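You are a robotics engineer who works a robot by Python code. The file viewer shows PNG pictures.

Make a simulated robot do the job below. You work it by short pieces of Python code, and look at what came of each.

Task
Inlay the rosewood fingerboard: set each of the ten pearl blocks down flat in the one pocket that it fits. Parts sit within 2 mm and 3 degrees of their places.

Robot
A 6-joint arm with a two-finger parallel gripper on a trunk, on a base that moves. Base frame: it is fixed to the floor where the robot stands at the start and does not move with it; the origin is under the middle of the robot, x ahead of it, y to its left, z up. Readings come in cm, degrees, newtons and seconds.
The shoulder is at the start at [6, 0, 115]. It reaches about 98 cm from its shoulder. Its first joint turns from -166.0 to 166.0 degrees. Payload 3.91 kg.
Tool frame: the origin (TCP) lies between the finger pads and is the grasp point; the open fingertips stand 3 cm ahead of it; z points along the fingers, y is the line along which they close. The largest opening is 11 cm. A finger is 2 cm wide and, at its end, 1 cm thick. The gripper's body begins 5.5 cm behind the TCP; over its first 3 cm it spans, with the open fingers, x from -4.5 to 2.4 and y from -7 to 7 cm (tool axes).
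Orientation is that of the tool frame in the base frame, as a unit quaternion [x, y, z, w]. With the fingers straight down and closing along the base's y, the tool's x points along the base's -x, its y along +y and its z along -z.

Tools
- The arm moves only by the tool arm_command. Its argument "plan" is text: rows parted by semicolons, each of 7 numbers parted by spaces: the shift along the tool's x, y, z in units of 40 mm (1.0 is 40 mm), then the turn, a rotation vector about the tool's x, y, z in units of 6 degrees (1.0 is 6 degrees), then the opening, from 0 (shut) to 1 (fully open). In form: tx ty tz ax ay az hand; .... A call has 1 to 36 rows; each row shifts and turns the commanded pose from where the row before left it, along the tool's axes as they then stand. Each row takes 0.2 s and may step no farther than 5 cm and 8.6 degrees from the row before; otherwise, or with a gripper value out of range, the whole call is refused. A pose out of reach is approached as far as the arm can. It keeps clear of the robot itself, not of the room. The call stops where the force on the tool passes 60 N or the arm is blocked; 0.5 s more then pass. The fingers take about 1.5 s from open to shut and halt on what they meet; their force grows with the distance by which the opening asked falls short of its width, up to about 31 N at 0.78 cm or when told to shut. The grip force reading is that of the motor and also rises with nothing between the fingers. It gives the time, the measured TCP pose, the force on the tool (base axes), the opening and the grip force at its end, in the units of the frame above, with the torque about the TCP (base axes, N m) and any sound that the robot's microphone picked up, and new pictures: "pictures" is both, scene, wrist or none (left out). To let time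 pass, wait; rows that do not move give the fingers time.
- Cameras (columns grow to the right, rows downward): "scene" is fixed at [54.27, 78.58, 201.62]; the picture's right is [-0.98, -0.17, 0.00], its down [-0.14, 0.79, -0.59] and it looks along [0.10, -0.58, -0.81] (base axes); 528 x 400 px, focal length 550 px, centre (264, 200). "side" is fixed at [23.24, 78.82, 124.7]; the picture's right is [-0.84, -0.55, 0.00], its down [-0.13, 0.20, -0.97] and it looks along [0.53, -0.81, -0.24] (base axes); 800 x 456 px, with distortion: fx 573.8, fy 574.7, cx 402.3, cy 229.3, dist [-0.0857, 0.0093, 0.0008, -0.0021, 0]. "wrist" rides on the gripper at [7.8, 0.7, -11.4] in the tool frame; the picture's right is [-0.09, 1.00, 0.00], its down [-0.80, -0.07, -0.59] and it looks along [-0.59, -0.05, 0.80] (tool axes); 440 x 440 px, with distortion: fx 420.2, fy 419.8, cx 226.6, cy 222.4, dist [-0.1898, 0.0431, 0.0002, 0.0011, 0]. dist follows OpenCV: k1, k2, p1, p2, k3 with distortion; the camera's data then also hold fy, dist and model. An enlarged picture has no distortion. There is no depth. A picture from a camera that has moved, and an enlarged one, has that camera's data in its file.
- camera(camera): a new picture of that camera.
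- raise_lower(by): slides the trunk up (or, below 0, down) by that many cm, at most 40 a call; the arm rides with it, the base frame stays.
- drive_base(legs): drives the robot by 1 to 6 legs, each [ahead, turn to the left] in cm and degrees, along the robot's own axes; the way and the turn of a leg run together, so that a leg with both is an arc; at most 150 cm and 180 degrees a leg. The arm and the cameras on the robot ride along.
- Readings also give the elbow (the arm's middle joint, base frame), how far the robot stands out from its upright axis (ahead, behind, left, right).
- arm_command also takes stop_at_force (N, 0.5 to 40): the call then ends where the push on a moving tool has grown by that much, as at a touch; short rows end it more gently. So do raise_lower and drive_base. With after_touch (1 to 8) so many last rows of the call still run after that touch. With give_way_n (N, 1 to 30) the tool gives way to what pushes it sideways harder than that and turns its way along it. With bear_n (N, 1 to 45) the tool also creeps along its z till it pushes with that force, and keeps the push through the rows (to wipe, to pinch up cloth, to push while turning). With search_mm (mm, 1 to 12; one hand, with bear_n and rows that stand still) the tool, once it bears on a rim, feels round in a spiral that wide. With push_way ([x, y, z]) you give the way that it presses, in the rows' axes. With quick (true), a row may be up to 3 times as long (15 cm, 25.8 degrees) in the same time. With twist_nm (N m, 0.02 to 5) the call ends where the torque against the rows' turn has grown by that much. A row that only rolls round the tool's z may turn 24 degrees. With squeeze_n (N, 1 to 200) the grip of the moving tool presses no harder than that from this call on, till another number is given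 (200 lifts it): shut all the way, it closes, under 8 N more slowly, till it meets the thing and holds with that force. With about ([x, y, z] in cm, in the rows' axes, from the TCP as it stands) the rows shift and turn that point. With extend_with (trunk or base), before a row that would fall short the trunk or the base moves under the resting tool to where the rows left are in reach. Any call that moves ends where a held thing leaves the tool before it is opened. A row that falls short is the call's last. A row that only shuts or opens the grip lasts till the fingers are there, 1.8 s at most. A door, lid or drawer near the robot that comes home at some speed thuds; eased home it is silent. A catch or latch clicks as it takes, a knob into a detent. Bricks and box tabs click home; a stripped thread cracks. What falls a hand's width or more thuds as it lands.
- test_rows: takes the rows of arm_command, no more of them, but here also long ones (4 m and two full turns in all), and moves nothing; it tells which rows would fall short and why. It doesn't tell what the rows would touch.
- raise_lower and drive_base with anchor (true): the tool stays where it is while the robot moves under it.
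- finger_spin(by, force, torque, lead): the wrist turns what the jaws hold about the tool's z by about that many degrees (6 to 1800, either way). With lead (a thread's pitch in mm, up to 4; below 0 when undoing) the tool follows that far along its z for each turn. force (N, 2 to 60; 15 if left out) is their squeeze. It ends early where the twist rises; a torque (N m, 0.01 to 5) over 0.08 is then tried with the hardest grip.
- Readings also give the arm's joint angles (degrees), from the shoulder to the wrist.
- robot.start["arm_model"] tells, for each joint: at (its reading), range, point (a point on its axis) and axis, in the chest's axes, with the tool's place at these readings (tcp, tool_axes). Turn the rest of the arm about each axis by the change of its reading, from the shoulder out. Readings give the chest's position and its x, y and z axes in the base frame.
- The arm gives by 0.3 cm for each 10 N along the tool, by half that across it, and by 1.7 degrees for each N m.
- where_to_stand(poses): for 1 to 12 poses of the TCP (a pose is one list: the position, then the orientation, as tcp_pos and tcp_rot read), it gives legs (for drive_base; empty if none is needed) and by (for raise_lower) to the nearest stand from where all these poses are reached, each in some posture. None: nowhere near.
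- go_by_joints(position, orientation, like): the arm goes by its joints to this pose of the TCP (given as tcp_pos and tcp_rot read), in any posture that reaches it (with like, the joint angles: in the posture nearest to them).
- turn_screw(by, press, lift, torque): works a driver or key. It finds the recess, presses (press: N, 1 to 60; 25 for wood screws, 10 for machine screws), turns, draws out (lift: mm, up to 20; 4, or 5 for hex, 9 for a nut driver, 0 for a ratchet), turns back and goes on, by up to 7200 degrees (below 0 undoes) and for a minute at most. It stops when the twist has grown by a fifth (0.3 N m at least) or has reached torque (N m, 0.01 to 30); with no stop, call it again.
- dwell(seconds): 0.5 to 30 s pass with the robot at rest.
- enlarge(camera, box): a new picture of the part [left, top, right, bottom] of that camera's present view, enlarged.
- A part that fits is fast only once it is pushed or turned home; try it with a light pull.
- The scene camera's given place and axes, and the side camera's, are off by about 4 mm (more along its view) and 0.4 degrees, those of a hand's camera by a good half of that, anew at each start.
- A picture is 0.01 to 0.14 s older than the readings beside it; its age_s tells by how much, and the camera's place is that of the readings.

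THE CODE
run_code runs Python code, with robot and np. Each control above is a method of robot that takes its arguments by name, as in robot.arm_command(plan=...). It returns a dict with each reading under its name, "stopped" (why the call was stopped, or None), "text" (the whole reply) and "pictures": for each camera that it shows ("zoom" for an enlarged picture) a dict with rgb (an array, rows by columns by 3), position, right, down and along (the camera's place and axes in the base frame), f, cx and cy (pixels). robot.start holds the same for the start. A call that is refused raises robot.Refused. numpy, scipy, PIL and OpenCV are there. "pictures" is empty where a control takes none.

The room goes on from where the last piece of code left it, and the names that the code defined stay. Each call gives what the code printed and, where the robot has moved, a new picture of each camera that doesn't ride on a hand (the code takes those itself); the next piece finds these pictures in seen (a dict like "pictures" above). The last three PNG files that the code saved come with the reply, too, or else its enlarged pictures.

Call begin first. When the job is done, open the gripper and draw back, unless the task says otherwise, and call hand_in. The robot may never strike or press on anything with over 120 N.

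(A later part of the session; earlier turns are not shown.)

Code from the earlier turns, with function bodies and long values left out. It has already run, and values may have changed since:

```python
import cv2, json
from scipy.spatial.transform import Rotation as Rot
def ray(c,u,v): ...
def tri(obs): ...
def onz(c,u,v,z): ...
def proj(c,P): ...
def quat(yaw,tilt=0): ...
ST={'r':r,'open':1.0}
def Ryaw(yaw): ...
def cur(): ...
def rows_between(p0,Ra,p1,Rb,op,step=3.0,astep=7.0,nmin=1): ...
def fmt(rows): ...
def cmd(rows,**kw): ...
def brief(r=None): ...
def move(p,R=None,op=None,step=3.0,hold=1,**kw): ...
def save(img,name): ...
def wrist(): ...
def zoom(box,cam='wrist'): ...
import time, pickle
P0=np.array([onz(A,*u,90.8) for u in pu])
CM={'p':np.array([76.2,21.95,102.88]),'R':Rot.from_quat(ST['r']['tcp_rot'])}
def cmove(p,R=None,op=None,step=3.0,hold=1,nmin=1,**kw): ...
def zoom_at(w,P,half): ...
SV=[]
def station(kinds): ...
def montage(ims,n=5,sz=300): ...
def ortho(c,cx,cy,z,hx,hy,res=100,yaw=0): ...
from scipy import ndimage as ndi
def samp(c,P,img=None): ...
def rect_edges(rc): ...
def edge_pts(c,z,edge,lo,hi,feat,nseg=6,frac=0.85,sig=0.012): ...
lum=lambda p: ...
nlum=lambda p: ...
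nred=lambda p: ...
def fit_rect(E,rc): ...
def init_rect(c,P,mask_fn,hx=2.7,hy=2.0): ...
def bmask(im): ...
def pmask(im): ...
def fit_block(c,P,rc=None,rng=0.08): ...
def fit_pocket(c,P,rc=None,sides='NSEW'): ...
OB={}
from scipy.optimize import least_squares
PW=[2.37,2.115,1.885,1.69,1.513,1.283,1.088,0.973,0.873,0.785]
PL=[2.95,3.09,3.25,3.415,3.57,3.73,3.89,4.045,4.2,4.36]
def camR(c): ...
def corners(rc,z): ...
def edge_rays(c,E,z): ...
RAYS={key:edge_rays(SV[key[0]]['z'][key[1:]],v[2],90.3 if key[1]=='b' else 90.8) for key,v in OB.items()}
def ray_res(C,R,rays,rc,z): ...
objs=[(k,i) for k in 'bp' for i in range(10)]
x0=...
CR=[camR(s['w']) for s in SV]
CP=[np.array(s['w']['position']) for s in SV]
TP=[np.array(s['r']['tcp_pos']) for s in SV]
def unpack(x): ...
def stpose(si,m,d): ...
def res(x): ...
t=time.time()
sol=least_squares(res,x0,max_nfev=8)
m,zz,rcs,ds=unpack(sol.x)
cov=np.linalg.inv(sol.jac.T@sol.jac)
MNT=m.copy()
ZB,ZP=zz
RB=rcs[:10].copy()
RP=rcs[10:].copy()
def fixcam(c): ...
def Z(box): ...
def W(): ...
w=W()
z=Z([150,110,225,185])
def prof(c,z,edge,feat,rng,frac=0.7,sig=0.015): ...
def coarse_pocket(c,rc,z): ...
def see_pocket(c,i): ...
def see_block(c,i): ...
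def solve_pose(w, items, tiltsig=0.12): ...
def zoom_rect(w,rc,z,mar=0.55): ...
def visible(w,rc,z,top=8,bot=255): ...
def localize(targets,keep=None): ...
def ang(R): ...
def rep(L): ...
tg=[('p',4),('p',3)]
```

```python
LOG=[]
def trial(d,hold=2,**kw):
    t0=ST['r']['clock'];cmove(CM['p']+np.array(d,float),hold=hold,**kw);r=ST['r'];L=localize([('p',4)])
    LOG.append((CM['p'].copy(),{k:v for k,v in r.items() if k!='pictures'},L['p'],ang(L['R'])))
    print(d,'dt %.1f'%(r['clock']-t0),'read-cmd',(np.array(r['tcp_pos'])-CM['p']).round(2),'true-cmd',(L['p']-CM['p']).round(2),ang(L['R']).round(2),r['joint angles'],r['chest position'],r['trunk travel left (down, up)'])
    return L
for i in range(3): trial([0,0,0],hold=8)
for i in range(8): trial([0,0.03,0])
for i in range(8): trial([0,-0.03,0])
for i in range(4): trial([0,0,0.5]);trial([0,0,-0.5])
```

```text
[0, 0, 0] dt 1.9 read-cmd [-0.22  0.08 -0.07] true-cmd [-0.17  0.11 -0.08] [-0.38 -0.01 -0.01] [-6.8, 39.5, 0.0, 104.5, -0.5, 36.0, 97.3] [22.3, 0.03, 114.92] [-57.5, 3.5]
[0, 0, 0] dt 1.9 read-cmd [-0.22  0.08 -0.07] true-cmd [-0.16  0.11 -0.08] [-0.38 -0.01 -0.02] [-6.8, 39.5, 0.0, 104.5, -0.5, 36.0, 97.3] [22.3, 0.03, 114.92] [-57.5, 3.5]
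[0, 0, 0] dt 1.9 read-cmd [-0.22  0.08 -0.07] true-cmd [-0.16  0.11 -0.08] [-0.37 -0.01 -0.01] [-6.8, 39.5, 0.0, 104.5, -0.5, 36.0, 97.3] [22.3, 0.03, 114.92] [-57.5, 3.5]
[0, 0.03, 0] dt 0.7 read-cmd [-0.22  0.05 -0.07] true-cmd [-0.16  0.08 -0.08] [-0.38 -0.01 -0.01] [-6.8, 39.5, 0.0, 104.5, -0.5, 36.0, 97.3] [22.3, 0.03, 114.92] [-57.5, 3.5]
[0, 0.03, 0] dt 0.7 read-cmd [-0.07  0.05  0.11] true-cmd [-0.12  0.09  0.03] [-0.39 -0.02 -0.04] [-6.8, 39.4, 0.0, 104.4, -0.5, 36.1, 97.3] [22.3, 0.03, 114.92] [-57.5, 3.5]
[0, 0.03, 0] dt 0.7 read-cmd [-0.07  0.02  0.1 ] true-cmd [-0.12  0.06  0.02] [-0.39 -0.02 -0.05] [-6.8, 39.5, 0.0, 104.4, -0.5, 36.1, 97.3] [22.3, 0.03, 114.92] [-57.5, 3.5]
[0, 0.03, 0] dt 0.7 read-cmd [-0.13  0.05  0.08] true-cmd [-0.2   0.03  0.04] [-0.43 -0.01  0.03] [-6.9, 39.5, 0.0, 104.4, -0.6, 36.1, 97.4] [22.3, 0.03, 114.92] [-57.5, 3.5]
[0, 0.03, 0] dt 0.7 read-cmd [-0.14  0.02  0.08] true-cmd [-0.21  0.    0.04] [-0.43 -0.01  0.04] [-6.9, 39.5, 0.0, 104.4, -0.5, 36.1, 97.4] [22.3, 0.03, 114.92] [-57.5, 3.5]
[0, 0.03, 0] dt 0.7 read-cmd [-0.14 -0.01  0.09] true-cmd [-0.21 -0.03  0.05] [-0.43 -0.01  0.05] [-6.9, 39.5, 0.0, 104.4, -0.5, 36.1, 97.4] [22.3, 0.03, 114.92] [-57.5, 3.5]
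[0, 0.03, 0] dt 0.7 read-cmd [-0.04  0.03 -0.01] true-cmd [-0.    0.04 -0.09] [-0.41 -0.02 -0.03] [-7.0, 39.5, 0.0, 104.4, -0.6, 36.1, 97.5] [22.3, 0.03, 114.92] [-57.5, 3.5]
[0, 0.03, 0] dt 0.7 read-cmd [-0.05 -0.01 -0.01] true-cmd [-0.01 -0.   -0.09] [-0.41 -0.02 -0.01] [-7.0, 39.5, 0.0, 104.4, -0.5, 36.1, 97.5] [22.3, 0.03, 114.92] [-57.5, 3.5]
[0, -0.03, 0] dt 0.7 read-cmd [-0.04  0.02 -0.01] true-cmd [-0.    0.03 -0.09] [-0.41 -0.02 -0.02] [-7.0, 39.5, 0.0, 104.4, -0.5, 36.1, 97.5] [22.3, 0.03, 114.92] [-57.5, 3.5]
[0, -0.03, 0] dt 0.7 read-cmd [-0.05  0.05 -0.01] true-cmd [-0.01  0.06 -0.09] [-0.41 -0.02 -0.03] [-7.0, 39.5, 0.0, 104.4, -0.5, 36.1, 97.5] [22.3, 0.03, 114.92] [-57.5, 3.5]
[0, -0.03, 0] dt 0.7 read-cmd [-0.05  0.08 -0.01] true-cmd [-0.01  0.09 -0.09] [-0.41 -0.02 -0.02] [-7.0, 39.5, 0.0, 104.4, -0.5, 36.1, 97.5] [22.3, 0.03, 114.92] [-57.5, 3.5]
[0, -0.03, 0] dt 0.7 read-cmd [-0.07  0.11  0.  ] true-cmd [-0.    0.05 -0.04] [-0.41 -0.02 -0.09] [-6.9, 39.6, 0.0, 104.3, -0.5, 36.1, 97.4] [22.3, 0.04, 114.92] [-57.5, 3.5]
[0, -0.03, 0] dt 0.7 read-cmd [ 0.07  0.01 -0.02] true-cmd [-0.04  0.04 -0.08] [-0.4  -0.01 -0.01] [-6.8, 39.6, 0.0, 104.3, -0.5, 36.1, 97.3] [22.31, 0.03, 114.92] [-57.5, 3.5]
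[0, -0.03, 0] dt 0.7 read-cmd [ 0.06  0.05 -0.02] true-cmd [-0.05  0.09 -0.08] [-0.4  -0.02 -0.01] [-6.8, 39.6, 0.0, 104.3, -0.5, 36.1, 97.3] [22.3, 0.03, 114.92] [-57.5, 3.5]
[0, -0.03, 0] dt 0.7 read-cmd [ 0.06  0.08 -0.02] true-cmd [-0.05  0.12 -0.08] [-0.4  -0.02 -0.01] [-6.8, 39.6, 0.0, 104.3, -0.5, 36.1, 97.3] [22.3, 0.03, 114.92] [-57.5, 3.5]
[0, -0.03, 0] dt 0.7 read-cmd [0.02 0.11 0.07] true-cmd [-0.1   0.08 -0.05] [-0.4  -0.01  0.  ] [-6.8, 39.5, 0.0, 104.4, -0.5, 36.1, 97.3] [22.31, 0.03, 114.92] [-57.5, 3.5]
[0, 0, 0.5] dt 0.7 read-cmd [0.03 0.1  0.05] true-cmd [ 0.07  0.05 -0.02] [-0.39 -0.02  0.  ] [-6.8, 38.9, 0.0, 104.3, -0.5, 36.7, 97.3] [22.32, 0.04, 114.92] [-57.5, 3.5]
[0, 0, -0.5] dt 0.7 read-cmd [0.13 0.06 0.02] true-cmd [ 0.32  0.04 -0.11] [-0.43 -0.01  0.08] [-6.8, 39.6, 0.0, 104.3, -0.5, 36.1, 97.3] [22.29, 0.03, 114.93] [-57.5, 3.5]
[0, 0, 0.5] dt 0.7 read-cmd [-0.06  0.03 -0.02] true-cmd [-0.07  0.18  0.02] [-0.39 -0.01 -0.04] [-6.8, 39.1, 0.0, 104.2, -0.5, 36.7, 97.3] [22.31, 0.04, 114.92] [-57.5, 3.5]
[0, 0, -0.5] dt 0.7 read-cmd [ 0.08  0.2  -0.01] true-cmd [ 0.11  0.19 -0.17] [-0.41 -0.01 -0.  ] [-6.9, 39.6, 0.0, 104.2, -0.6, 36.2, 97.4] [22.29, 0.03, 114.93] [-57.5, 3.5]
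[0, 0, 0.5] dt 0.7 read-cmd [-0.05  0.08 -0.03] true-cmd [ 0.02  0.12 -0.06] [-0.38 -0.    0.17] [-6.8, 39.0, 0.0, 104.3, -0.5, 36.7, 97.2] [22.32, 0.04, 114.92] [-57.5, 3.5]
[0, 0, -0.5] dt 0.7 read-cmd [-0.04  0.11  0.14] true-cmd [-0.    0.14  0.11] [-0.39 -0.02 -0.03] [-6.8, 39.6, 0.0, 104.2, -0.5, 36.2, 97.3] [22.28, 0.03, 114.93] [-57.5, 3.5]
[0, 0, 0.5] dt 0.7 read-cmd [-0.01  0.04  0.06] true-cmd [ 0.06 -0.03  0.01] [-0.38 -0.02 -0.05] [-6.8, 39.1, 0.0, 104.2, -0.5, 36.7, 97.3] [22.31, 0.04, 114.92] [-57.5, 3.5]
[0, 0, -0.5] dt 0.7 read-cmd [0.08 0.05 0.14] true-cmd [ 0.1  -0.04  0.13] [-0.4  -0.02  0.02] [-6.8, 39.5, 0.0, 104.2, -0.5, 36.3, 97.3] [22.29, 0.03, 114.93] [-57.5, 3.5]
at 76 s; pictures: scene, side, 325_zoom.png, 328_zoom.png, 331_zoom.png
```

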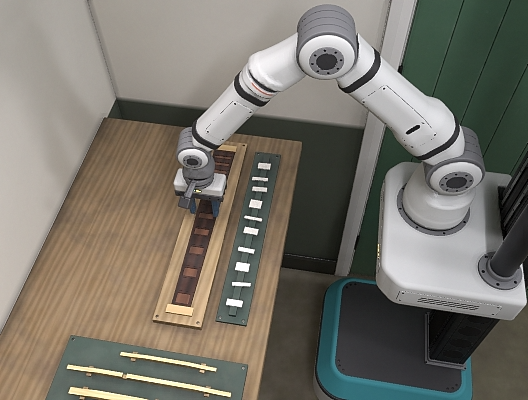

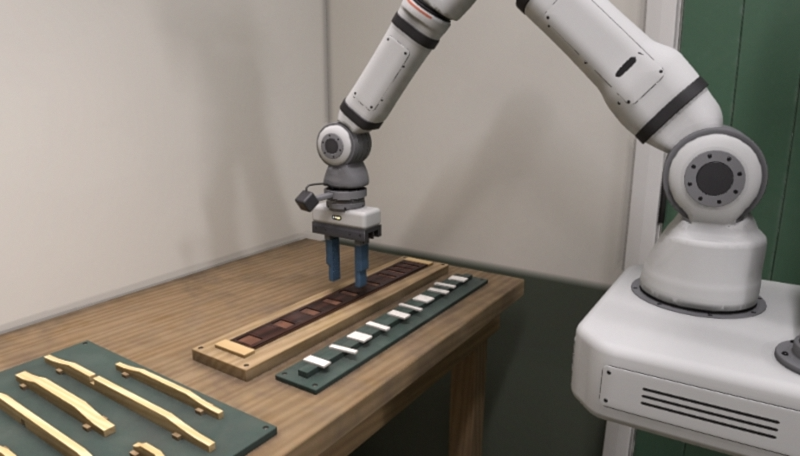

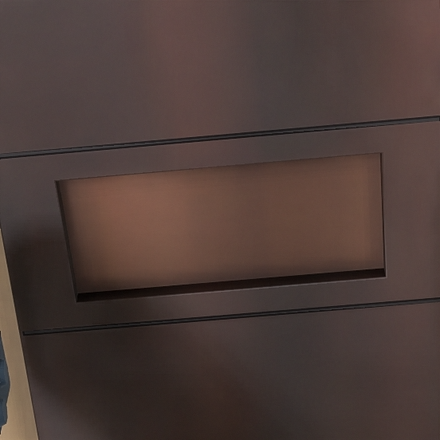

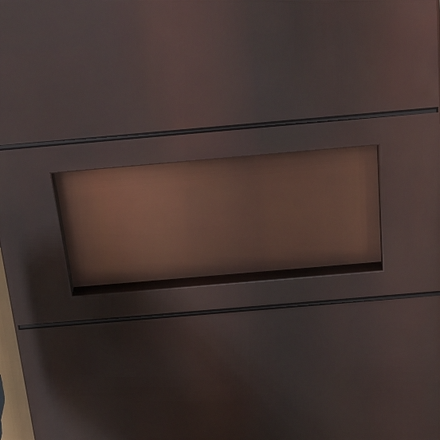

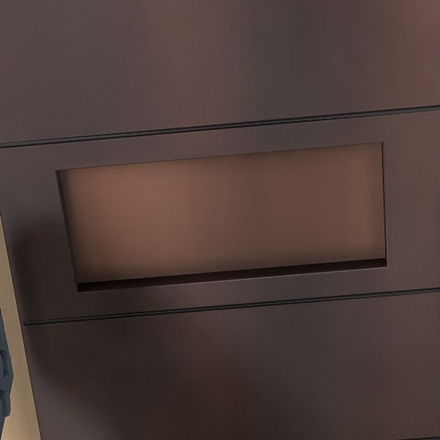

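```python
offs=np.array([camR(s['w']).inv().apply(np.array(s['w']['position'])-np.array(s['r']['tcp_pos'])) for s in SV]);print(offs.mean(0),offs.std(0))
rel=[(camR(s['w']).inv()*Rot.from_quat(s['r']['tcp_rot'])) for s in SV];RELm=Rot.concatenate(rel).mean()
print(np.array([(RELm.inv()*q).as_rotvec(degrees=True) for q in rel]).std(0))
OFFT=RELm.inv().apply(offs.mean(0));print(OFFT)
REL=Rot.from_rotvec(np.radians(MNT)).inv()*RELm   # tool rot = Rc*REL
def solve_pose(w,items,tiltsig=0.15):
    Rc=camR(w);C0=w['position']
    def f(d):
        dR=Rot.from_rotvec(np.radians(d[3:]));C=C0+d[:3];R=(dR*Rc).as_matrix()
        return np.concatenate([d/np.array([.5,.5,.5,tiltsig,tiltsig,.3])]+[ray_res(C,R,ra,rc,z)/sg for ra,rc,z,sg in items])
    s=least_squares(f,np.zeros(6),loss='soft_l1');d=s.x;Rn=Rot.from_rotvec(np.radians(d[3:]))*Rc;Rt=Rn*REL;C=C0+d[:3]
    return dict(p=C-Rt.apply(OFFT),tip=C+Rt.apply(np.array([0,0,3.])-OFFT),R=Rt,C=C,Rc=Rn,err=float(np.sqrt(np.mean(s.fun[6:]**2))),d=d)
def trial(d,hold=2,**kw):
    t0=ST['r']['clock'];cmove(CM['p']+np.array(d,float),hold=hold,**kw);r=ST['r'];L=localize([('p',4)])
    print(d,'dt %.1f'%(r['clock']-t0),'read',r['tcp_pos'],'true',L['p'],'true-cmd',(L['p']-CM['p']),ang(L['R']).round(2))
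    return L
trial([0,0,0])
for i in range(6): trial([0,0.03,0])
for i in range(6): trial([0.03,0,0])
for i in range(3): trial([0,0,0.5]);trial([0,0,-0.5])
for i in range(3): trial([0,-0.1,0])
for i in range(3): trial([-0.1,0,0])
```

```text
[  0.064   0.519 -13.859] [0.093 0.073 0.085]
[0.062 0.051 0.048]
[  7.79    0.747 -11.45 ]
[0, 0, 0] dt 0.7 read [81.39, 6.15, 95.35] true [81.35   6.177 95.306] true-cmd [0.05  0.077 0.106] [-0.43  0.01 -0.06]
[0, 0.03, 0] dt 0.7 read [81.39, 6.15, 95.34] true [81.35   6.176 95.301] true-cmd [0.05  0.046 0.101] [-0.43  0.02 -0.05]
[0, 0.03, 0] dt 0.7 read [81.25, 6.18, 95.4] true [81.268  6.16  95.278] true-cmd [-0.032  0.     0.078] [-0.4  -0.06 -0.01]
[0, 0.03, 0] dt 0.7 read [81.35, 6.32, 95.23] true [81.27   6.264 95.255] true-cmd [-0.03   0.074  0.055] [-0.38 -0.01 -0.04]
[0, 0.03, 0] dt 0.7 read [81.35, 6.32, 95.23] true [81.269  6.259 95.254] true-cmd [-0.031  0.039  0.054] [-0.37 -0.01 -0.03]
[0, 0.03, 0] dt 0.7 read [81.35, 6.32, 95.23] true [81.268  6.259 95.256] true-cmd [-0.032  0.009  0.056] [-0.38 -0.01 -0.03]
[0, 0.03, 0] dt 0.7 read [81.35, 6.32, 95.23] true [81.269  6.26  95.255] true-cmd [-0.031 -0.02   0.055] [-0.39 -0.01 -0.03]
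[0.03, 0, 0] dt 0.7 read [81.35, 6.32, 95.23] true [81.269  6.259 95.255] true-cmd [-0.061 -0.021  0.055] [-0.37 -0.01 -0.03]
[0.03, 0, 0] dt 0.7 read [81.39, 6.31, 95.51] true [81.282  6.264 95.327] true-cmd [-0.078 -0.016  0.127] [-0.42 -0.05 -0.04]
[0.03, 0, 0] dt 0.7 read [81.3, 6.31, 95.34] true [81.37   6.384 95.299] true-cmd [-0.02   0.104  0.099] [-0.42 -0.1  -0.  ]
[0.03, 0, 0] dt 0.7 read [81.32, 6.31, 95.31] true [81.394  6.389 95.268] true-cmd [-0.026  0.109  0.068] [-0.41 -0.1  -0.01]
[0.03, 0, 0] dt 0.7 read [81.32, 6.31, 95.3] true [81.394  6.388 95.266] true-cmd [-0.056  0.108  0.066] [-0.41 -0.1  -0.01]
[0.03, 0, 0] dt 0.7 read [81.48, 6.22, 95.33] true [81.436  6.294 95.236] true-cmd [-0.044  0.014  0.036] [-0.48 -0.01 -0.03]
[0, 0, 0.5] dt 1.0 read [81.51, 6.21, 95.83] true [81.48   6.29  95.784] true-cmd [0.    0.01  0.084] [-0.39 -0.09 -0.01]
[0, 0, -0.5] dt 0.8 read [81.51, 6.25, 95.27] true [81.489  6.325 95.215] true-cmd [0.009 0.045 0.015] [-0.41 -0.01 -0.04]
[0, 0, 0.5] dt 0.9 read [81.43, 6.34, 95.82] true [81.45   6.319 95.731] true-cmd [-0.03   0.039  0.031] [-0.44  0.02 -0.05]
[0, 0, -0.5] dt 0.7 read [81.48, 6.29, 95.21] true [81.468  6.319 95.213] true-cmd [-0.012  0.039  0.013] [-0.43  0.01 -0.06]
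[0, 0, 0.5] dt 0.7 read [81.49, 6.31, 95.8] true [81.497  6.323 95.816] true-cmd [0.017 0.043 0.116] [-0.45 -0.01 -0.05]
[0, 0, -0.5] dt 0.7 read [81.57, 6.34, 95.44] true [81.492  6.325 95.342] true-cmd [0.012 0.045 0.142] [-0.45 -0.07 -0.02]
[0, -0.1, 0] dt 0.7 read [81.64, 6.16, 95.33] true [81.541  6.224 95.301] true-cmd [0.061 0.044 0.101] [-0.4  -0.03 -0.04]
[0, -0.1, 0] dt 0.8 read [81.47, 6.24, 95.51] true [81.491  6.113 95.331] true-cmd [0.011 0.033 0.131] [-0.43 -0.01 -0.03]
[0, -0.1, 0] dt 0.7 read [81.46, 6.04, 95.33] true [81.533  6.017 95.308] true-cmd [0.053 0.037 0.108] [-0.42  0.01 -0.02]
[-0.1, 0, 0] dt 0.7 read [81.39, 6.07, 95.3] true [81.346  6.082 95.28 ] true-cmd [-0.034  0.102  0.08 ] [-0.45 -0.05 -0.04]
[-0.1, 0, 0] dt 0.7 read [81.22, 6.07, 95.4] true [81.252  6.067 95.266] true-cmd [-0.028  0.087  0.066] [-0.38 -0.13  0.01]
[-0.1, 0, 0] dt 0.7 read [81.15, 6.09, 95.29] true [81.184  6.052 95.24 ] true-cmd [0.004 0.072 0.04 ] [-0.39  0.01 -0.04]
at 95 s; pictures: scene, side, 401_zoom.png, 404_zoom.png, 407_zoom.png
```

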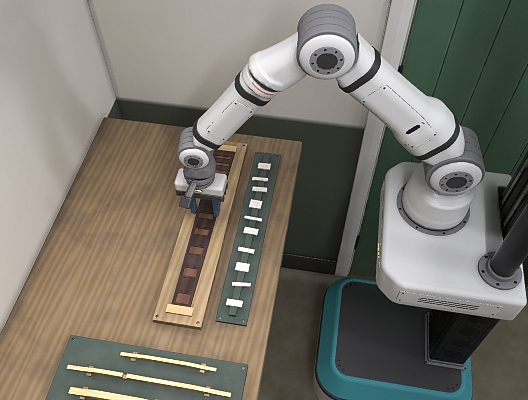

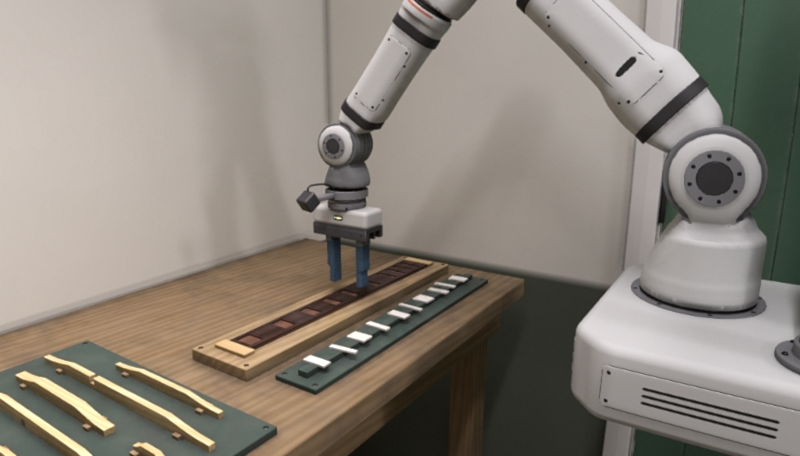

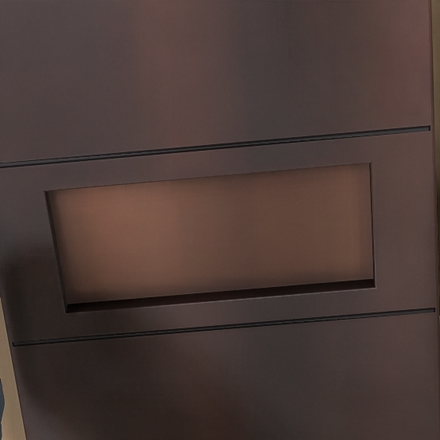

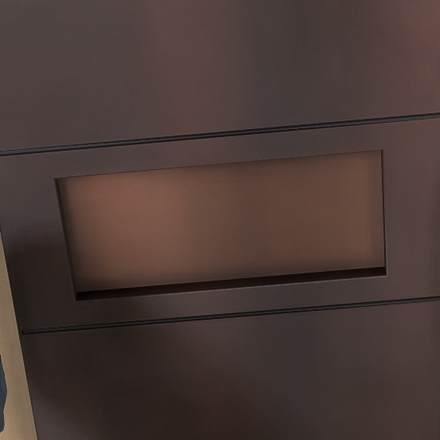

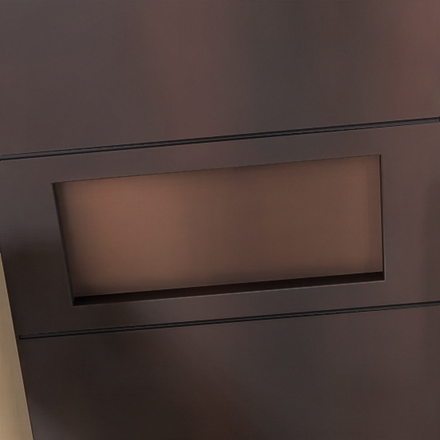

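```python
def rep(L): print('  cmd',CM['p'],'read',ST['r']['tcp_pos'],'tip',L['tip'],'p-cmd',L['p']-CM['p'],'ang',ang(L['R']).round(2),'err %.2f'%L['err'],L['n'],'F',ST['r']['contact_force'],'T',ST['r']['wrist_torque'],'w',ST['r']['grip_width'])
# trim tilt
cmove([81.3,6.05,94.4],Rot.from_rotvec([0.3,0,0],degrees=True)*CM['R'],op=3.95/11,hold=3);CM['R']=Ryaw(-90)
rep(localize([('p',4),('p',3)]))
for i in range(12):
    r=cmove(CM['p']+[0,0,-0.1],hold=3);L=localize([('p',4)]);rep(L)
    if r['contact_force'][2]>4 or r['contact_force'][2]<-4: break
print(r['text'])
z=Z([155,105,295,215]);save(z['rgb'],'z1.png')
z=zoom([320,255,395,310],'side');save(z['rgb'],'z2.png')
```

```text
cmd [81.3   6.05 94.4 ] read [81.33, 6.12, 94.41] tip [81.3    6.126 91.489] p-cmd [0.002 0.074 0.089] ang [ 0.04  0.04 -0.05] err 0.58 2 F [-0.1, 0.3, 0.4] T [0.02, -0.03, -0.02] w 3.98
  cmd [81.3   6.05 94.3 ] read [81.36, 6.17, 94.39] tip [81.306  6.118 91.351] p-cmd [0.005 0.064 0.051] ang [ 0.06 -0.01 -0.  ] err 0.42 1 F [0.3, -0.6, -0.4] T [-0.01, -0.01, 0.0] w 3.98
  cmd [81.3   6.05 94.2 ] read [81.33, 6.2, 94.36] tip [81.224  6.105 91.228] p-cmd [-0.072  0.05   0.028] ang [ 0.11  0.07 -0.04] err 0.43 1 F [0.0, 0.2, 0.0] T [0.01, -0.01, -0.02] w 3.98
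  cmd [81.3   6.05 94.1 ] read [81.35, 6.2, 94.34] tip [81.243  6.106 91.201] p-cmd [-0.053  0.052  0.101] ang [ 0.08  0.07 -0.06] err 0.44 1 F [0.3, -0.2, -0.2] T [-0.01, -0.02, 0.03] w 3.98
  cmd [81.3   6.05 94.  ] read [81.31, 6.23, 94.04] tip [81.26   6.108 91.072] p-cmd [-0.037  0.056  0.072] ang [ 0.02  0.05 -0.04] err 0.42 1 F [-0.2, -1.0, -0.3] T [-0.04, -0.03, -0.01] w 3.98
  cmd [81.3   6.05 93.9 ] read [81.39, 6.14, 93.91] tip [81.295  6.109 90.892] p-cmd [ 0.003  0.056 -0.008] ang [ 0.05  0.16 -0.1 ] err 0.48 1 F [0.0, -0.4, 0.3] T [0.0, -0.01, 0.0] w 3.98
  cmd [81.3   6.05 93.8 ] read [81.28, 6.15, 93.69] tip [81.309  6.114 90.774] p-cmd [ 0.011  0.06  -0.026] ang [ 0.09  0.03 -0.04] err 0.56 1 F [-0.7, 0.6, -0.5] T [0.01, 0.02, 0.05] w 3.98
  cmd [81.3   6.05 93.7 ] read [81.28, 6.15, 93.7] tip [81.314  6.114 90.777] p-cmd [0.016 0.059 0.077] ang [ 0.08  0.03 -0.02] err 0.52 1 F [0.0, 0.0, -0.2] T [-0.02, -0.01, 0.0] w 3.98
  cmd [81.3   6.05 93.6 ] read [81.31, 6.12, 93.71] tip [81.334  6.116 90.645] p-cmd [0.038 0.062 0.045] ang [ 0.08  0.08 -0.06] err 0.51 1 F [0.3, -0.2, -0.2] T [-0.01, 0.02, 0.0] w 3.98
  cmd [81.3   6.05 93.5 ] read [81.36, 6.11, 93.59] tip [81.25   6.1   90.519] p-cmd [-0.047  0.048  0.019] ang [ 0.04  0.06 -0.05] err 0.46 1 F [0.8, -0.4, -0.1] T [0.03, -0.03, -0.02] w 3.98
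  cmd [81.3   6.05 93.4 ] read [81.29, 6.13, 93.36] tip [81.266  6.104 90.425] p-cmd [-0.032  0.051  0.025] ang [ 0.06  0.04 -0.06] err 0.46 1 F [0.3, 0.7, 1.3] T [0.03, -0.01, 0.01] w 3.98
  cmd [81.3   6.05 93.3 ] read [81.29, 6.13, 93.36] tip [81.266  6.104 90.424] p-cmd [-0.033  0.051  0.124] ang [ 0.05  0.03 -0.06] err 0.46 1 F [-0.2, 0.4, 1.4] T [-0.03, -0.05, -0.03] w 3.98
  cmd [81.3   6.05 93.2 ] read [81.29, 6.13, 93.36] tip [81.269  6.104 90.423] p-cmd [-0.03   0.053  0.223] ang [ 0.03  0.02 -0.07] err 0.49 1 F [-0.9, 0.4, 3.4] T [-0.02, 0.03, -0.01] w 3.98
clock: 106.5
tcp_pos: [81.29, 6.13, 93.36]
tcp_rot: [0.707, 0.707, 0.001, -0.002]
contact_force: [-0.9, 0.4, 3.4]
mean force: [-0.37, -0.16, 2.83]
wrist_torque: [-0.02, 0.03, -0.01]
grip_width: 3.98
finger_force: 0.1
joint angles: [-6.6, 41.5, 0.0, 104.3, 0.2, 34.2, 96.4]
elbow: [57.58, 3.15, 142.18]
joints allow a turn about the tool's z of: [70.0, -270.0]
trunk travel left (down, up): [-57.5, 3.5]
robot x, y, heading: [22.39, 0.35, -0.1]
stands out: [64.5, 26.0, 26.3, 26.3]
chest position: [22.27, 0.03, 114.93]
chest axes: [[1.0, -0.0001, 0.0001], [0.0001, 1.0, 0.0], [-0.0001, 0.0, 1.0]]
at 107 s; pictures: scene, side, z1.png, z2.png
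```

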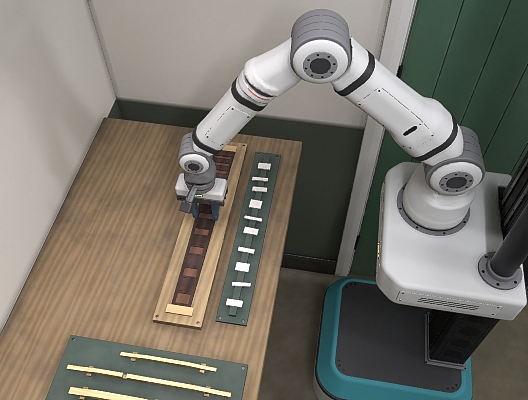

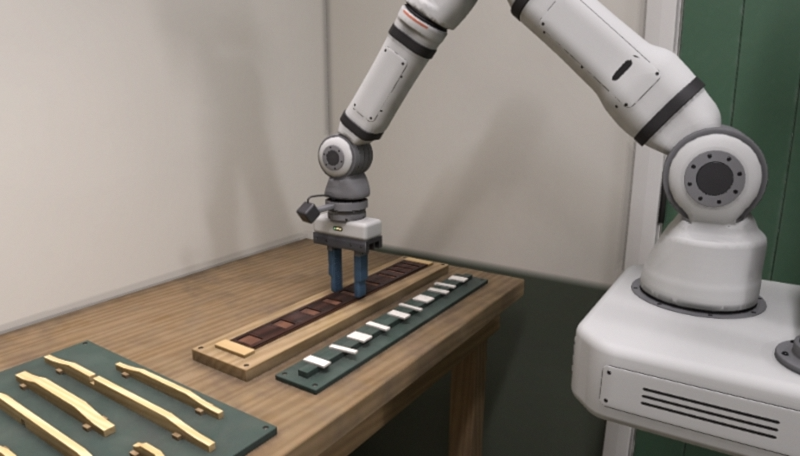

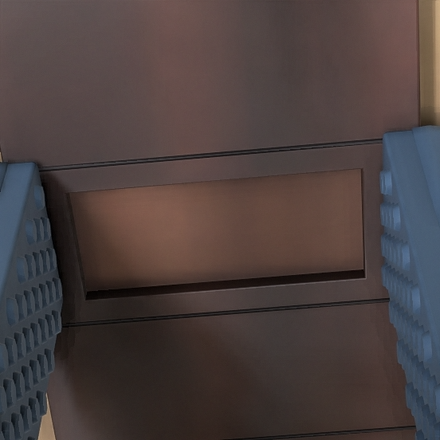

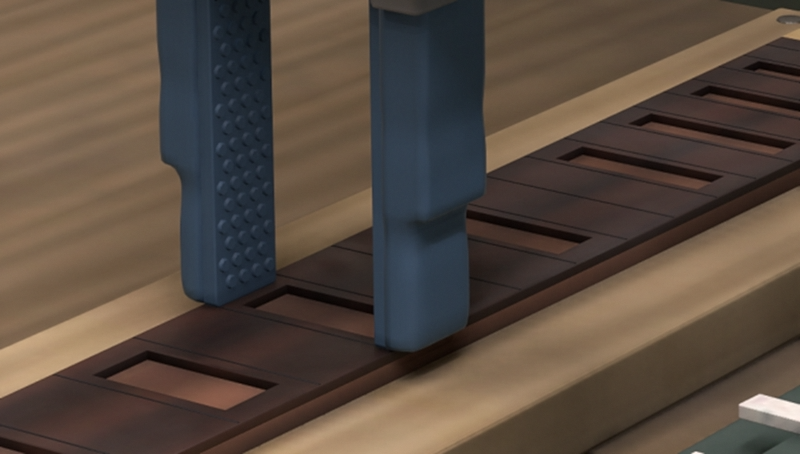

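```python
def truecam(c,L):
    c=dict(c);M=L['Rc'].as_matrix();c['right'],c['down'],c['along']=M[:,0],M[:,1],M[:,2];c['position']=L['C'];return c
Ltouch=L;z=Z([140,110,310,220]);zt=truecam(z,L)
im=ortho(zt,L['tip'][0],L['tip'][1],ZP,3.0,1.6,200)
im=np.clip(im*1.6,0,255).astype(np.uint8).copy()
for gx in (-2,0,2): cv2.line(im,(600+gx*200,0),(600+gx*200,640),(255,255,0),1)
for gy in (-1,0,1): cv2.line(im,(0,320-gy*200),(1200,320-gy*200),(255,255,0),1)
save(im,'z1.png')
cmove([81.3,6.05,96],hold=2);brief()
# thickness and depth
th=[];dp=[]
for (si,k,i),v in OB.items():
    c=SV[si]['z'][(k,i)];rc=v[0];ed=rect_edges(rc)
    if k=='b':
        e=ed['N'];vis=(c['position'][:2]-e[0])@e[1]/(c['position'][2]-90.3)
        if vis>0.4:
            E=edge_pts(c,90.3,e,vis*0.18,vis*0.45,nlum);d=np.median((E[:,:2]-e[0])@e[1]);H=c['position'][2]-90.3
            th.append(d*H/(vis*H-d))
    else:
        e=ed['S'];vis=-(c['position'][:2]-e[0])@e[1]/(c['position'][2]-90.8)
        if vis>0.4:
            E=edge_pts(c,90.8,e,-vis*0.4,-vis*0.1,nlum);d=-np.median((E[:,:2]-e[0])@e[1]);H=c['position'][2]-90.8
            dp.append(d*H/(vis*H-d))
print(np.array(th),np.array(dp))
```

```text
t 107.3 pos [81.3, 6.13, 96.0] rpy [ -0.16   0.32 -90.  ] F [-0.3, -0.2, 0.8] T [0.01, 0.01, 0.04] w 3.98 ff 0.1
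[0.266 0.263 0.268 0.264 0.267 0.263 0.265 0.266 0.266 0.265 0.268 0.267 0.263 0.265 0.262 0.268 0.269 0.265 0.266 0.269 0.268 0.269] [0.21  0.209 0.215 0.209 0.207 0.207 0.214 0.212 0.209 0.209 0.211 0.209 0.209 0.214 0.209 0.211 0.209 0.214 0.208 0.215 0.213 0.21  0.211 0.211
 0.217 0.213 0.21  0.21  0.215 0.213]
at 107 s; pictures: scene, side, z1.png
```

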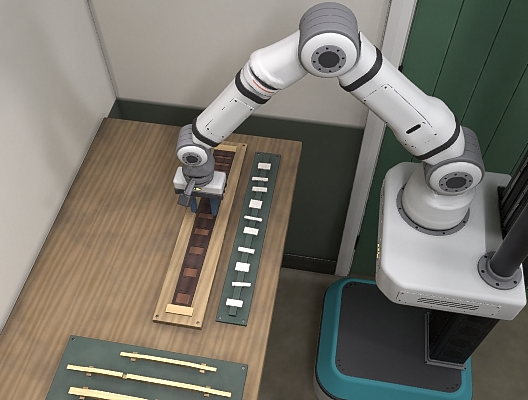

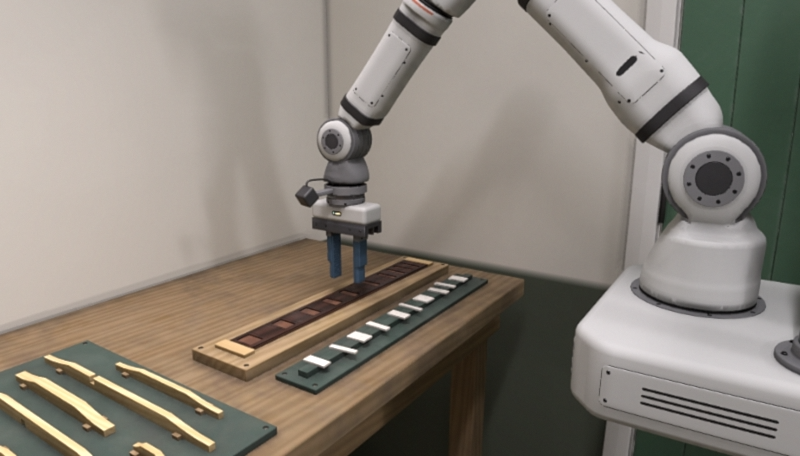

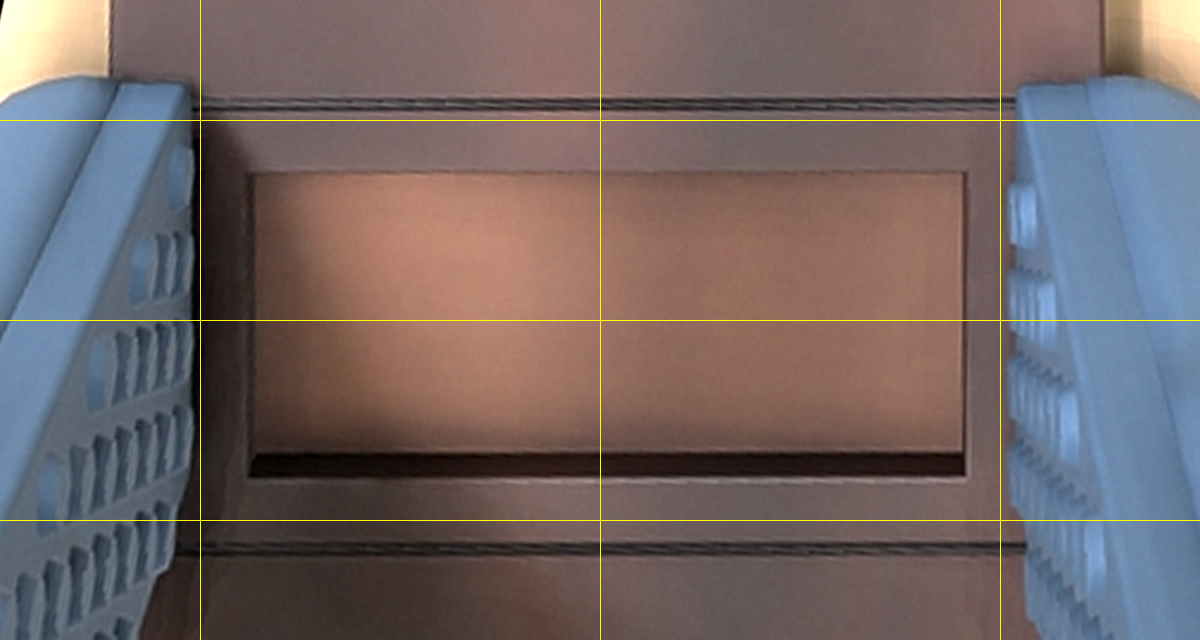

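```python
TIPOFF=np.array([0.01,0.18,0.227])  # base axes at yaw -90
TIPT=np.array([0,0,3.])+Ryaw(-90).inv().apply(TIPOFF)-OFFT   # camera->true tip, tool axes
def svcam(si,key):
    C,R=stpose(si,m,ds[si]);c=dict(SV[si]['z'][key]);c['position']=C;c['right'],c['down'],c['along']=R[:,0],R[:,1],R[:,2];return c
def inimg(c,P,mar=6):
    uv=proj(c,P);h,w_=c['rgb'].shape[:2];return (uv[:,0]>mar)&(uv[:,0]<w_-mar)&(uv[:,1]>mar)&(uv[:,1]<h-mar)
def slot_at(c,x0,x1,y,rng):
    ys=np.arange(y-rng-0.1,y+rng+0.1,0.004);xs=np.linspace(x0,x1,30)
    X,Y=np.meshgrid(xs,ys);P=np.stack([X,Y,np.full(X.shape,ZP)],-1)
    if not inimg(c,P[[0,0,-1,-1],[0,-1,0,-1]]).all(): return None
    pr=np.log(samp(c,P).mean(1).mean(-1)+5);g=ndi.gaussian_filter1d(pr,0.008/0.004,order=1)
    hw=7   # slot half width 0.028
    sc=np.full(len(g),-9.);sc[hw:-hw]=g[2*hw:]-g[:-2*hw];sc[np.abs(ys-y)>rng]=-9
    k=int(np.argmax(sc));den=sc[k-1]-2*sc[k]+sc[k+1];dk=np.clip(0.5*(sc[k-1]-sc[k+1])/den,-1,1) if den<0 else 0
    return ys[k]+dk*0.004,min(g[k+hw],-g[k-hw])
yel=lambda p:p[...,1]*1.0
BE={'E':[],'W':[]};SL=[]
for si in range(10,19):
    for key in SV[si]['z']:
        c=svcam(si,key);yc=RP[key[1]][1]
        for yy in np.arange(yc-2.5,yc+2.6,0.5):
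            if yy>30 or yy<-14: continue
            hw=2.17+(30-yy)*0.0135
            for nm,sg in(('E',1),('W',-1)):
                Pq=np.array([[81.31+sg*(hw+d),yy+e,ZP] for d in(-.25,.25) for e in(-.25,.25)])
                if inimg(c,Pq).all():
                    E=edge_pts(c,ZP,(np.array([81.31+sg*hw,yy]),np.array([sg,0.]),np.array([0,1.]),0.25),-0.2,0.2,yel,nseg=1);BE[nm].append(E[0])
        for yy in np.arange(yc-2.8,yc+2.8,0.2):
            q=slot_at(c,80.3,82.3,yy,0.11)
            if q and q[1]>0.03 and min(abs(abs(q[0]-p[1])-p[4]/2) for p in RP)>0.12 and all(abs(q[0]-p[1])>p[4]/2 for p in RP): SL.append(q)
BEF={}
for k,v in BE.items():
    v=np.array(v);s=least_squares(lambda q:np.polyval(q,v[:,1])-v[:,0],[0,np.median(v[:,0])],loss='cauchy',f_scale=0.01);BEF[k]=s.x;print(k,len(v),s.x*[100,1],np.percentile(np.abs(s.fun),[50,80,95]))
SL=np.array(sorted(SL));groups=np.split(SL,np.nonzero(np.diff(SL[:,0])>0.3)[0]+1)
for g in groups: print(np.median(g[:,0]).round(3),len(g),g[:,0].std().round(3),g[:,1].mean().round(3))
```

```text
E 201 [-1.519 83.93 ] [0.004 0.128 0.188]
W 49 [ 1.5   78.706] [0.001 0.001 0.002]
-14.786 3 0.003 0.088
-13.737 3 0.003 0.092
-12.625 6 0.003 0.097
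-11.448 7 0.005 0.102
-10.201 6 0.004 0.102
-8.878 8 0.004 0.112
-7.48 8 0.006 0.11
-5.997 5 0.002 0.117
-4.426 2 0.001 0.119
-2.762 5 0.003 0.095
-0.998 2 0.002 0.111
0.872 2 0.001 0.118
4.949 2 0.003 0.105
7.173 4 0.001 0.115
9.526 2 0.002 0.1
12.022 2 0.001 0.116
14.663 2 0.003 0.097
17.465 2 0.002 0.125
20.43 2 0.003 0.1
23.575 2 0.004 0.114
26.901 1 0.0 0.08
30.469 1 0.0 0.094
at 107 s; pictures: none, as the robot has not moved
```

```python
FR=[float(np.median(g[:,0])) for g in groups if np.median(g[:,0])<30];FR=sorted(FR+[2.852])
BEF['E']=np.array([-0.015,83.925])
def addtip(L):
    L['t']=L['C']+L['R'].apply(TIPT);L['yaw']=ang(L['R'])[2];return L
def rep(L): print('  cmd',CM['p'],'tip',L['t'],'off',L['t']+[0,0,3]-CM['p'],'ang',ang(L['R']).round(2),'err %.2f'%L['err'],L['n'],'F',ST['r'].get('mean force',ST['r']['contact_force']),'T',ST['r']['wrist_torque'],'w',ST['r']['grip_width'],ST['r']['finger_force'])
ONTRAY=set(range(10))
def locb(i,keep=None):
    w=W();tg=[('b',i)]+[('b',j) for j in (i-1,i+1) if j in ONTRAY and visible(w,RB[j],ZB,12,235)]
    return addtip(localize(tg,keep))
OFF={'v':np.array([0,0.23,0.28])}   # true tip+3 minus commanded
def tipmove(t,yaw=None,**kw):
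    return cmove(np.array(t,float)+[0,0,3]-OFF['v'],Ryaw(-90+yaw) if yaw is not None else None,**kw)
i=4;rc=RB[i]
cmove([81.3,6.05,96.5],hold=0)
tipmove([rc[0],rc[1],93.5],rc[2],op=(rc[3]+0.8)/11,hold=1)
tipmove([rc[0],rc[1],ZB+0.8],hold=3);L=locb(i);rep(L);OFF['v']=L['t']+[0,0,3]-CM['p']
tipmove([rc[0],rc[1],ZB+0.2],hold=3);L=locb(i);rep(L)
tipmove([rc[0],rc[1],ZB-0.14],hold=3);kp=[];L=locb(i,kp);rep(L);print(rc,ZB)
save(L['w']['rgb'],'w.png');save(kp[0]['rgb'],'z1.png')
def sidezoom(P,half=3.5,cam='side'):
    c=robot.start['pictures'][cam];uv=proj(c,P)[0];h=half*c['f']/np.linalg.norm(np.array(P)-c['position'])
    return zoom([uv[0]-h*1.3,uv[1]-h*0.75,uv[0]+h*1.3,uv[1]+h*0.75],cam)['rgb']
save(sidezoom([rc[0],rc[1],ZB+0.5]),'z2.png')
```

```text
cmd [69.652  8.076 93.742] tip [69.541  8.293 91.127] off [-0.111  0.217  0.385] ang [ 0.18 -0.19 -2.75] err 1.73 2 F [0.01, 0.28, -0.24] T [-0.01, 0.0, 0.01] w 4.18 0.1
  cmd [69.763  8.09  93.037] tip [69.731  8.319 90.432] off [-0.032  0.229  0.395] ang [ 0.34 -0.12 -2.77] err 0.37 1 F [0.19, -0.05, 0.06] T [-0.01, 0.03, -0.03] w 4.18 0.0
  cmd [69.763  8.09  92.697] tip [69.728  8.323 90.127] off [-0.036  0.233  0.429] ang [ 0.35 -0.12 -2.78] err 0.49 1 F [0.11, -0.15, -0.13] T [0.01, -0.02, 0.02] w 4.18 0.0
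[69.652  8.306 -2.87   3.379  1.64 ] 90.22223603097707
at 112 s; pictures: scene, side, w.png, z1.png, z2.png
```

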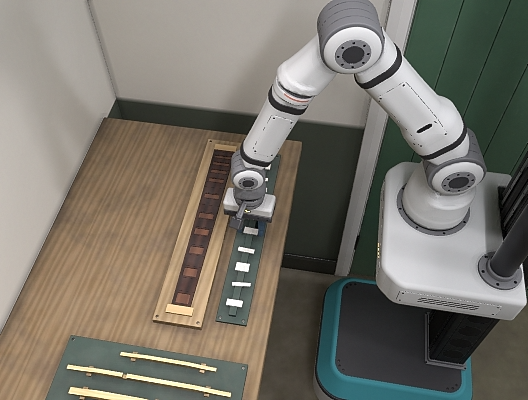

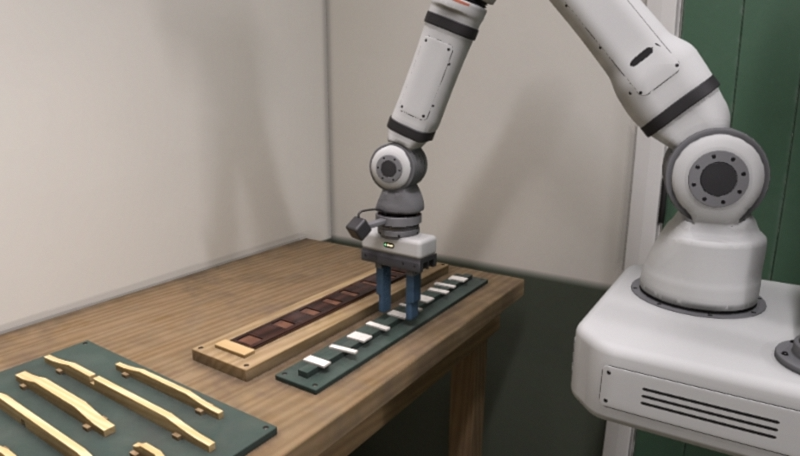

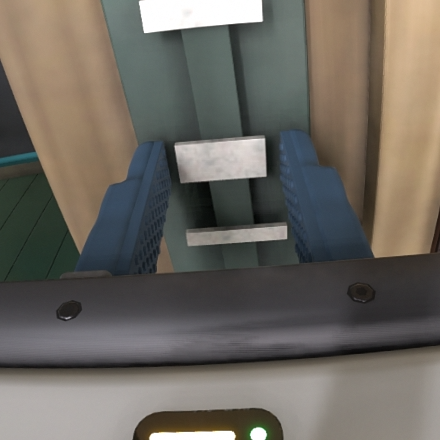

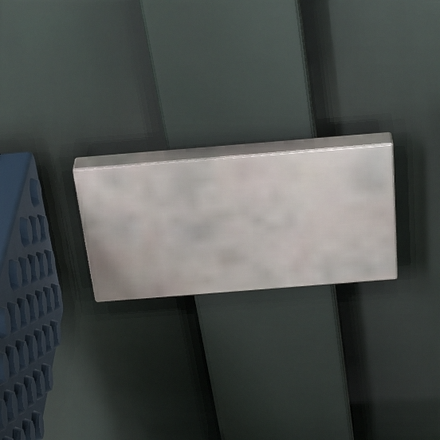

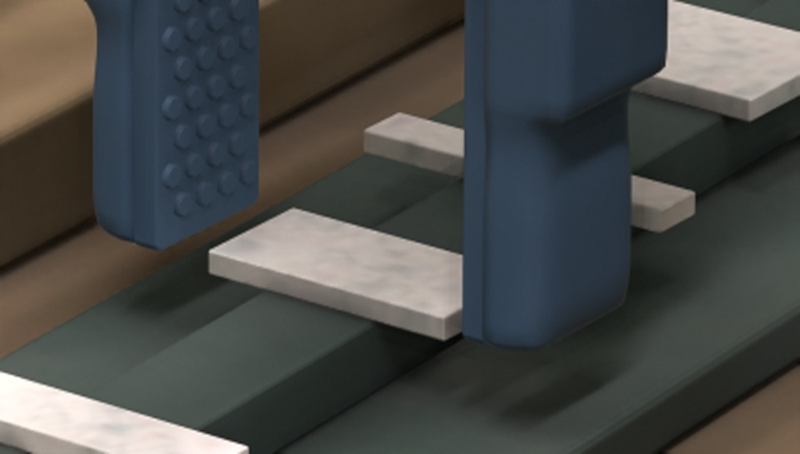

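```python
tipmove([rc[0]-0.05,rc[1],ZB-0.17],hold=3);L=locb(i);rep(L);Lg=L
ST['open']=(rc[3]-0.35)/11
r=cmd([[0,0,0,0,0,0,ST['open']]]*6,squeeze_n=12);brief()
w=W();z=Z([165,120,280,200]);save(z['rgb'],'z1.png')
save(sidezoom([rc[0],rc[1],ZB+0.2],2.5),'z2.png')
```

```text
cmd [69.713  8.09  92.667] tip [69.615  8.409 90.011] off [-0.098  0.32   0.344] ang [ 0.39 -0.15 -2.77] err 0.44 1 F [-0.25, -0.03, -0.29] T [-0.02, -0.01, 0.04] w 4.18 0.1
t 115.0 pos [69.68, 8.21, 92.91] rpy [  0.16   0.   -92.75] F [0.3, 0.0, -0.3] T [0.02, 0.01, 0.01] w 3.31 ff 11.3
at 115 s; pictures: scene, side, z1.png, z2.png
```

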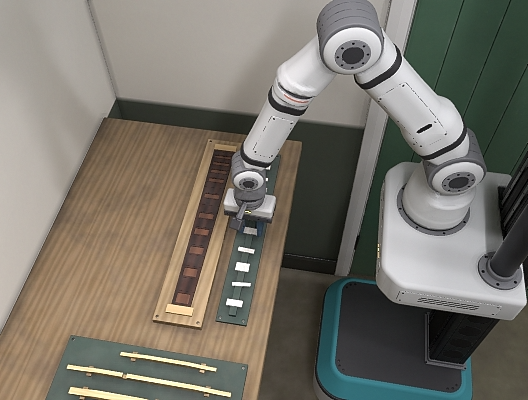

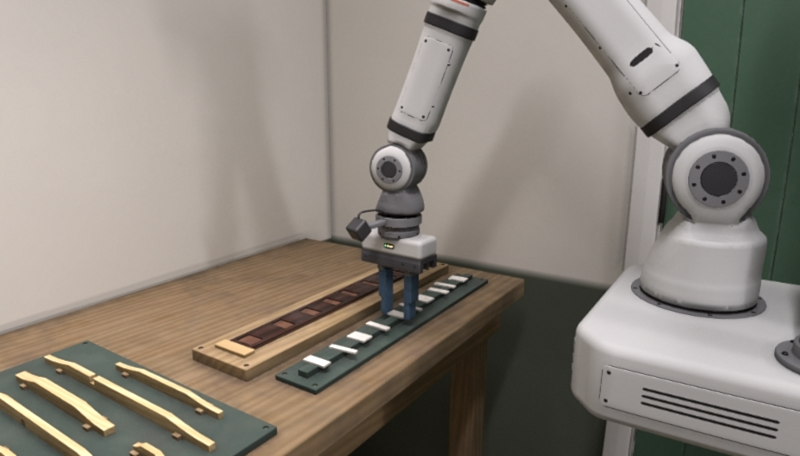

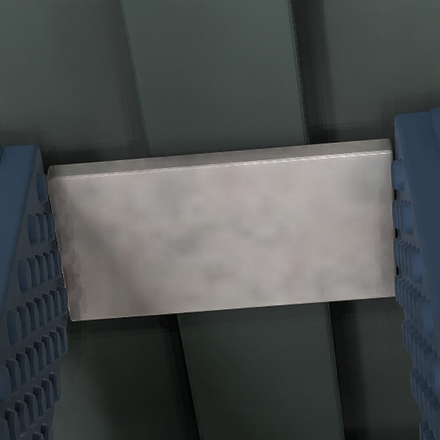

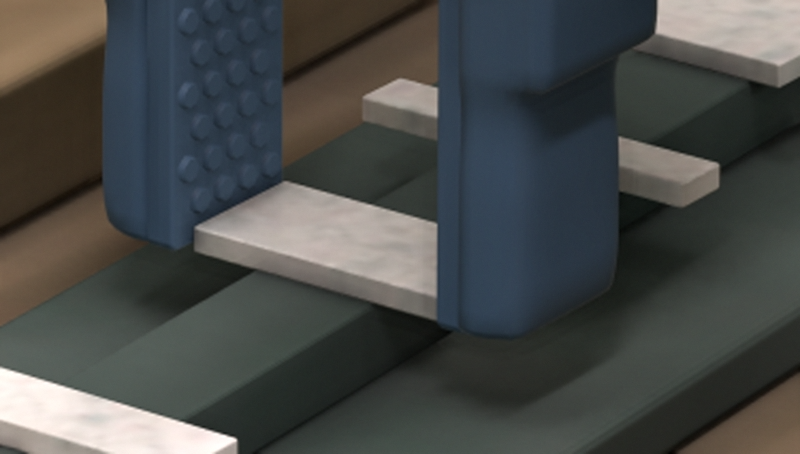

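```python
def toolcam(c):
    # camera in a frame with origin at the true tip centre, base-like axes
    c=dict(c);Rt=Ryaw(-90);M=(Rt*REL.inv()).as_matrix();c['right'],c['down'],c['along']=M[:,0],M[:,1],M[:,2];c['position']=-Rt.apply(TIPT);return c
def see_held(i,h,y0=None,show=None):
    w=toolcam(W());rc=np.array([0,0,0,RB[i][3],RB[i][4]])
    c=toolcam(zoom_rect(w,rc,h,0.45))
    # coarse y from the far edge and the near-side edge
    best=None;ds1,g1=prof(c,h,rect_edges(rc)['S'],nlum,0.4);ds2,g2=prof(c,h,rect_edges(rc)['N'],nlum,0.4)
    sc=g1[::-1]+np.minimum(g2,g1.max());rc[1]=ds2[np.argmax(sc)]
    for it in range(2):
        ed=rect_edges(rc);E={}
        E['S']=edge_pts(c,h,ed['S'],-0.06,0.06,nlum,nseg=8);E['N']=edge_pts(c,h,ed['N'],-0.05,0.05,nlum,nseg=8)
        warm=lambda p:-p[...,0]
        E['W']=edge_pts(c,h,ed['W'],-0.15,0.15,warm,nseg=4);E['E']=edge_pts(c,h,ed['E'],-0.15,0.15,warm,nseg=4)
        rc,err=fit_rect(E,rc)
    # near-side corners
    e=rect_edges(rc);xs={}
    for k in 'EW':
        mid=e[k][0]+e['N'][1]*(rc[4]/2+0.07)
        q=edge_pts(c,h,(mid,e[k][1],e[k][2],0.04),-0.15,0.15,warm,nseg=1);xs[k]=q[0,0]
    if show: 
        im=ortho(c,0,0,h,2.6,1.6,200).copy()
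        cs=corners(rc,h);cv2.polylines(im,[np.round(np.c_[520+cs[:,0]*200,320-cs[:,1]*200]*16).astype(np.int32)],True,(255,0,0),1,cv2.LINE_AA,4);save(im,show)
    return rc,err,xs,E
print(see_held(4,0.17)[:3])
cmove(CM['p']+[0,0,0.6],hold=1,nmin=2);brief();print(see_held(4,0.17)[:3])
cmove(CM['p']+[0,0,2.0],hold=0);ONTRAY.discard(4)
OFF['v']=np.array([0,0.23,0.28])
tipmove([RP[3][0],RP[3][1],ZP+2.0],0.05,hold=1,step=2.0)
tipmove([RP[3][0],RP[3][1],ZP+0.6],0.05,hold=3);brief()
H=see_held(4,0.17,show='z1.png');print(H[:3]);print(H[3]['W'],H[3]['E'])
w=W();save(w['rgb'],'w.png')
z=Z([135,0,305,190]);save(z['rgb'],'z2.png')
```

```text
(array([ 0.005, -0.119, -0.01 ,  3.37 ,  1.651]), np.float64(0.0035355126863751978), {'E': np.float64(1.688770941598799), 'W': np.float64(-1.649717801405303)})
t 115.8 pos [69.65, 8.19, 93.27] rpy [  0.16   0.   -92.75] F [0.5, -0.7, 0.0] T [0.02, 0.01, 0.01] w 3.31 ff 11.8
(array([ 0.005, -0.119, -0.019,  3.37 ,  1.652]), np.float64(0.003941602086502505), {'E': np.float64(1.6857404854837932), 'W': np.float64(-1.6479313688050805)})
t 118.9 pos [81.29, 10.6, 94.02] rpy [  0.08   0.08 -89.84] F [-0.1, 0.3, -0.2] T [0.02, 0.04, -0.01] w 3.31 ff 11.5
(array([ 0.011, -0.119,  0.023,  3.358,  1.652]), np.float64(0.12117139713857697), {'E': np.float64(1.6886794165460053), 'W': np.float64(-1.6471651618593588)})
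[[-1.663 -0.646  2.079]
 [-1.79  -0.295  2.069]
 [-1.668  0.056  2.924]
 [-1.669  0.407  3.764]] [[ 1.692 -0.645  7.713]
 [ 1.69  -0.294  7.285]
 [ 1.689  0.057  8.719]
 [ 1.688  0.408  8.705]]
at 119 s; pictures: scene, side, z1.png, w.png, z2.png
```

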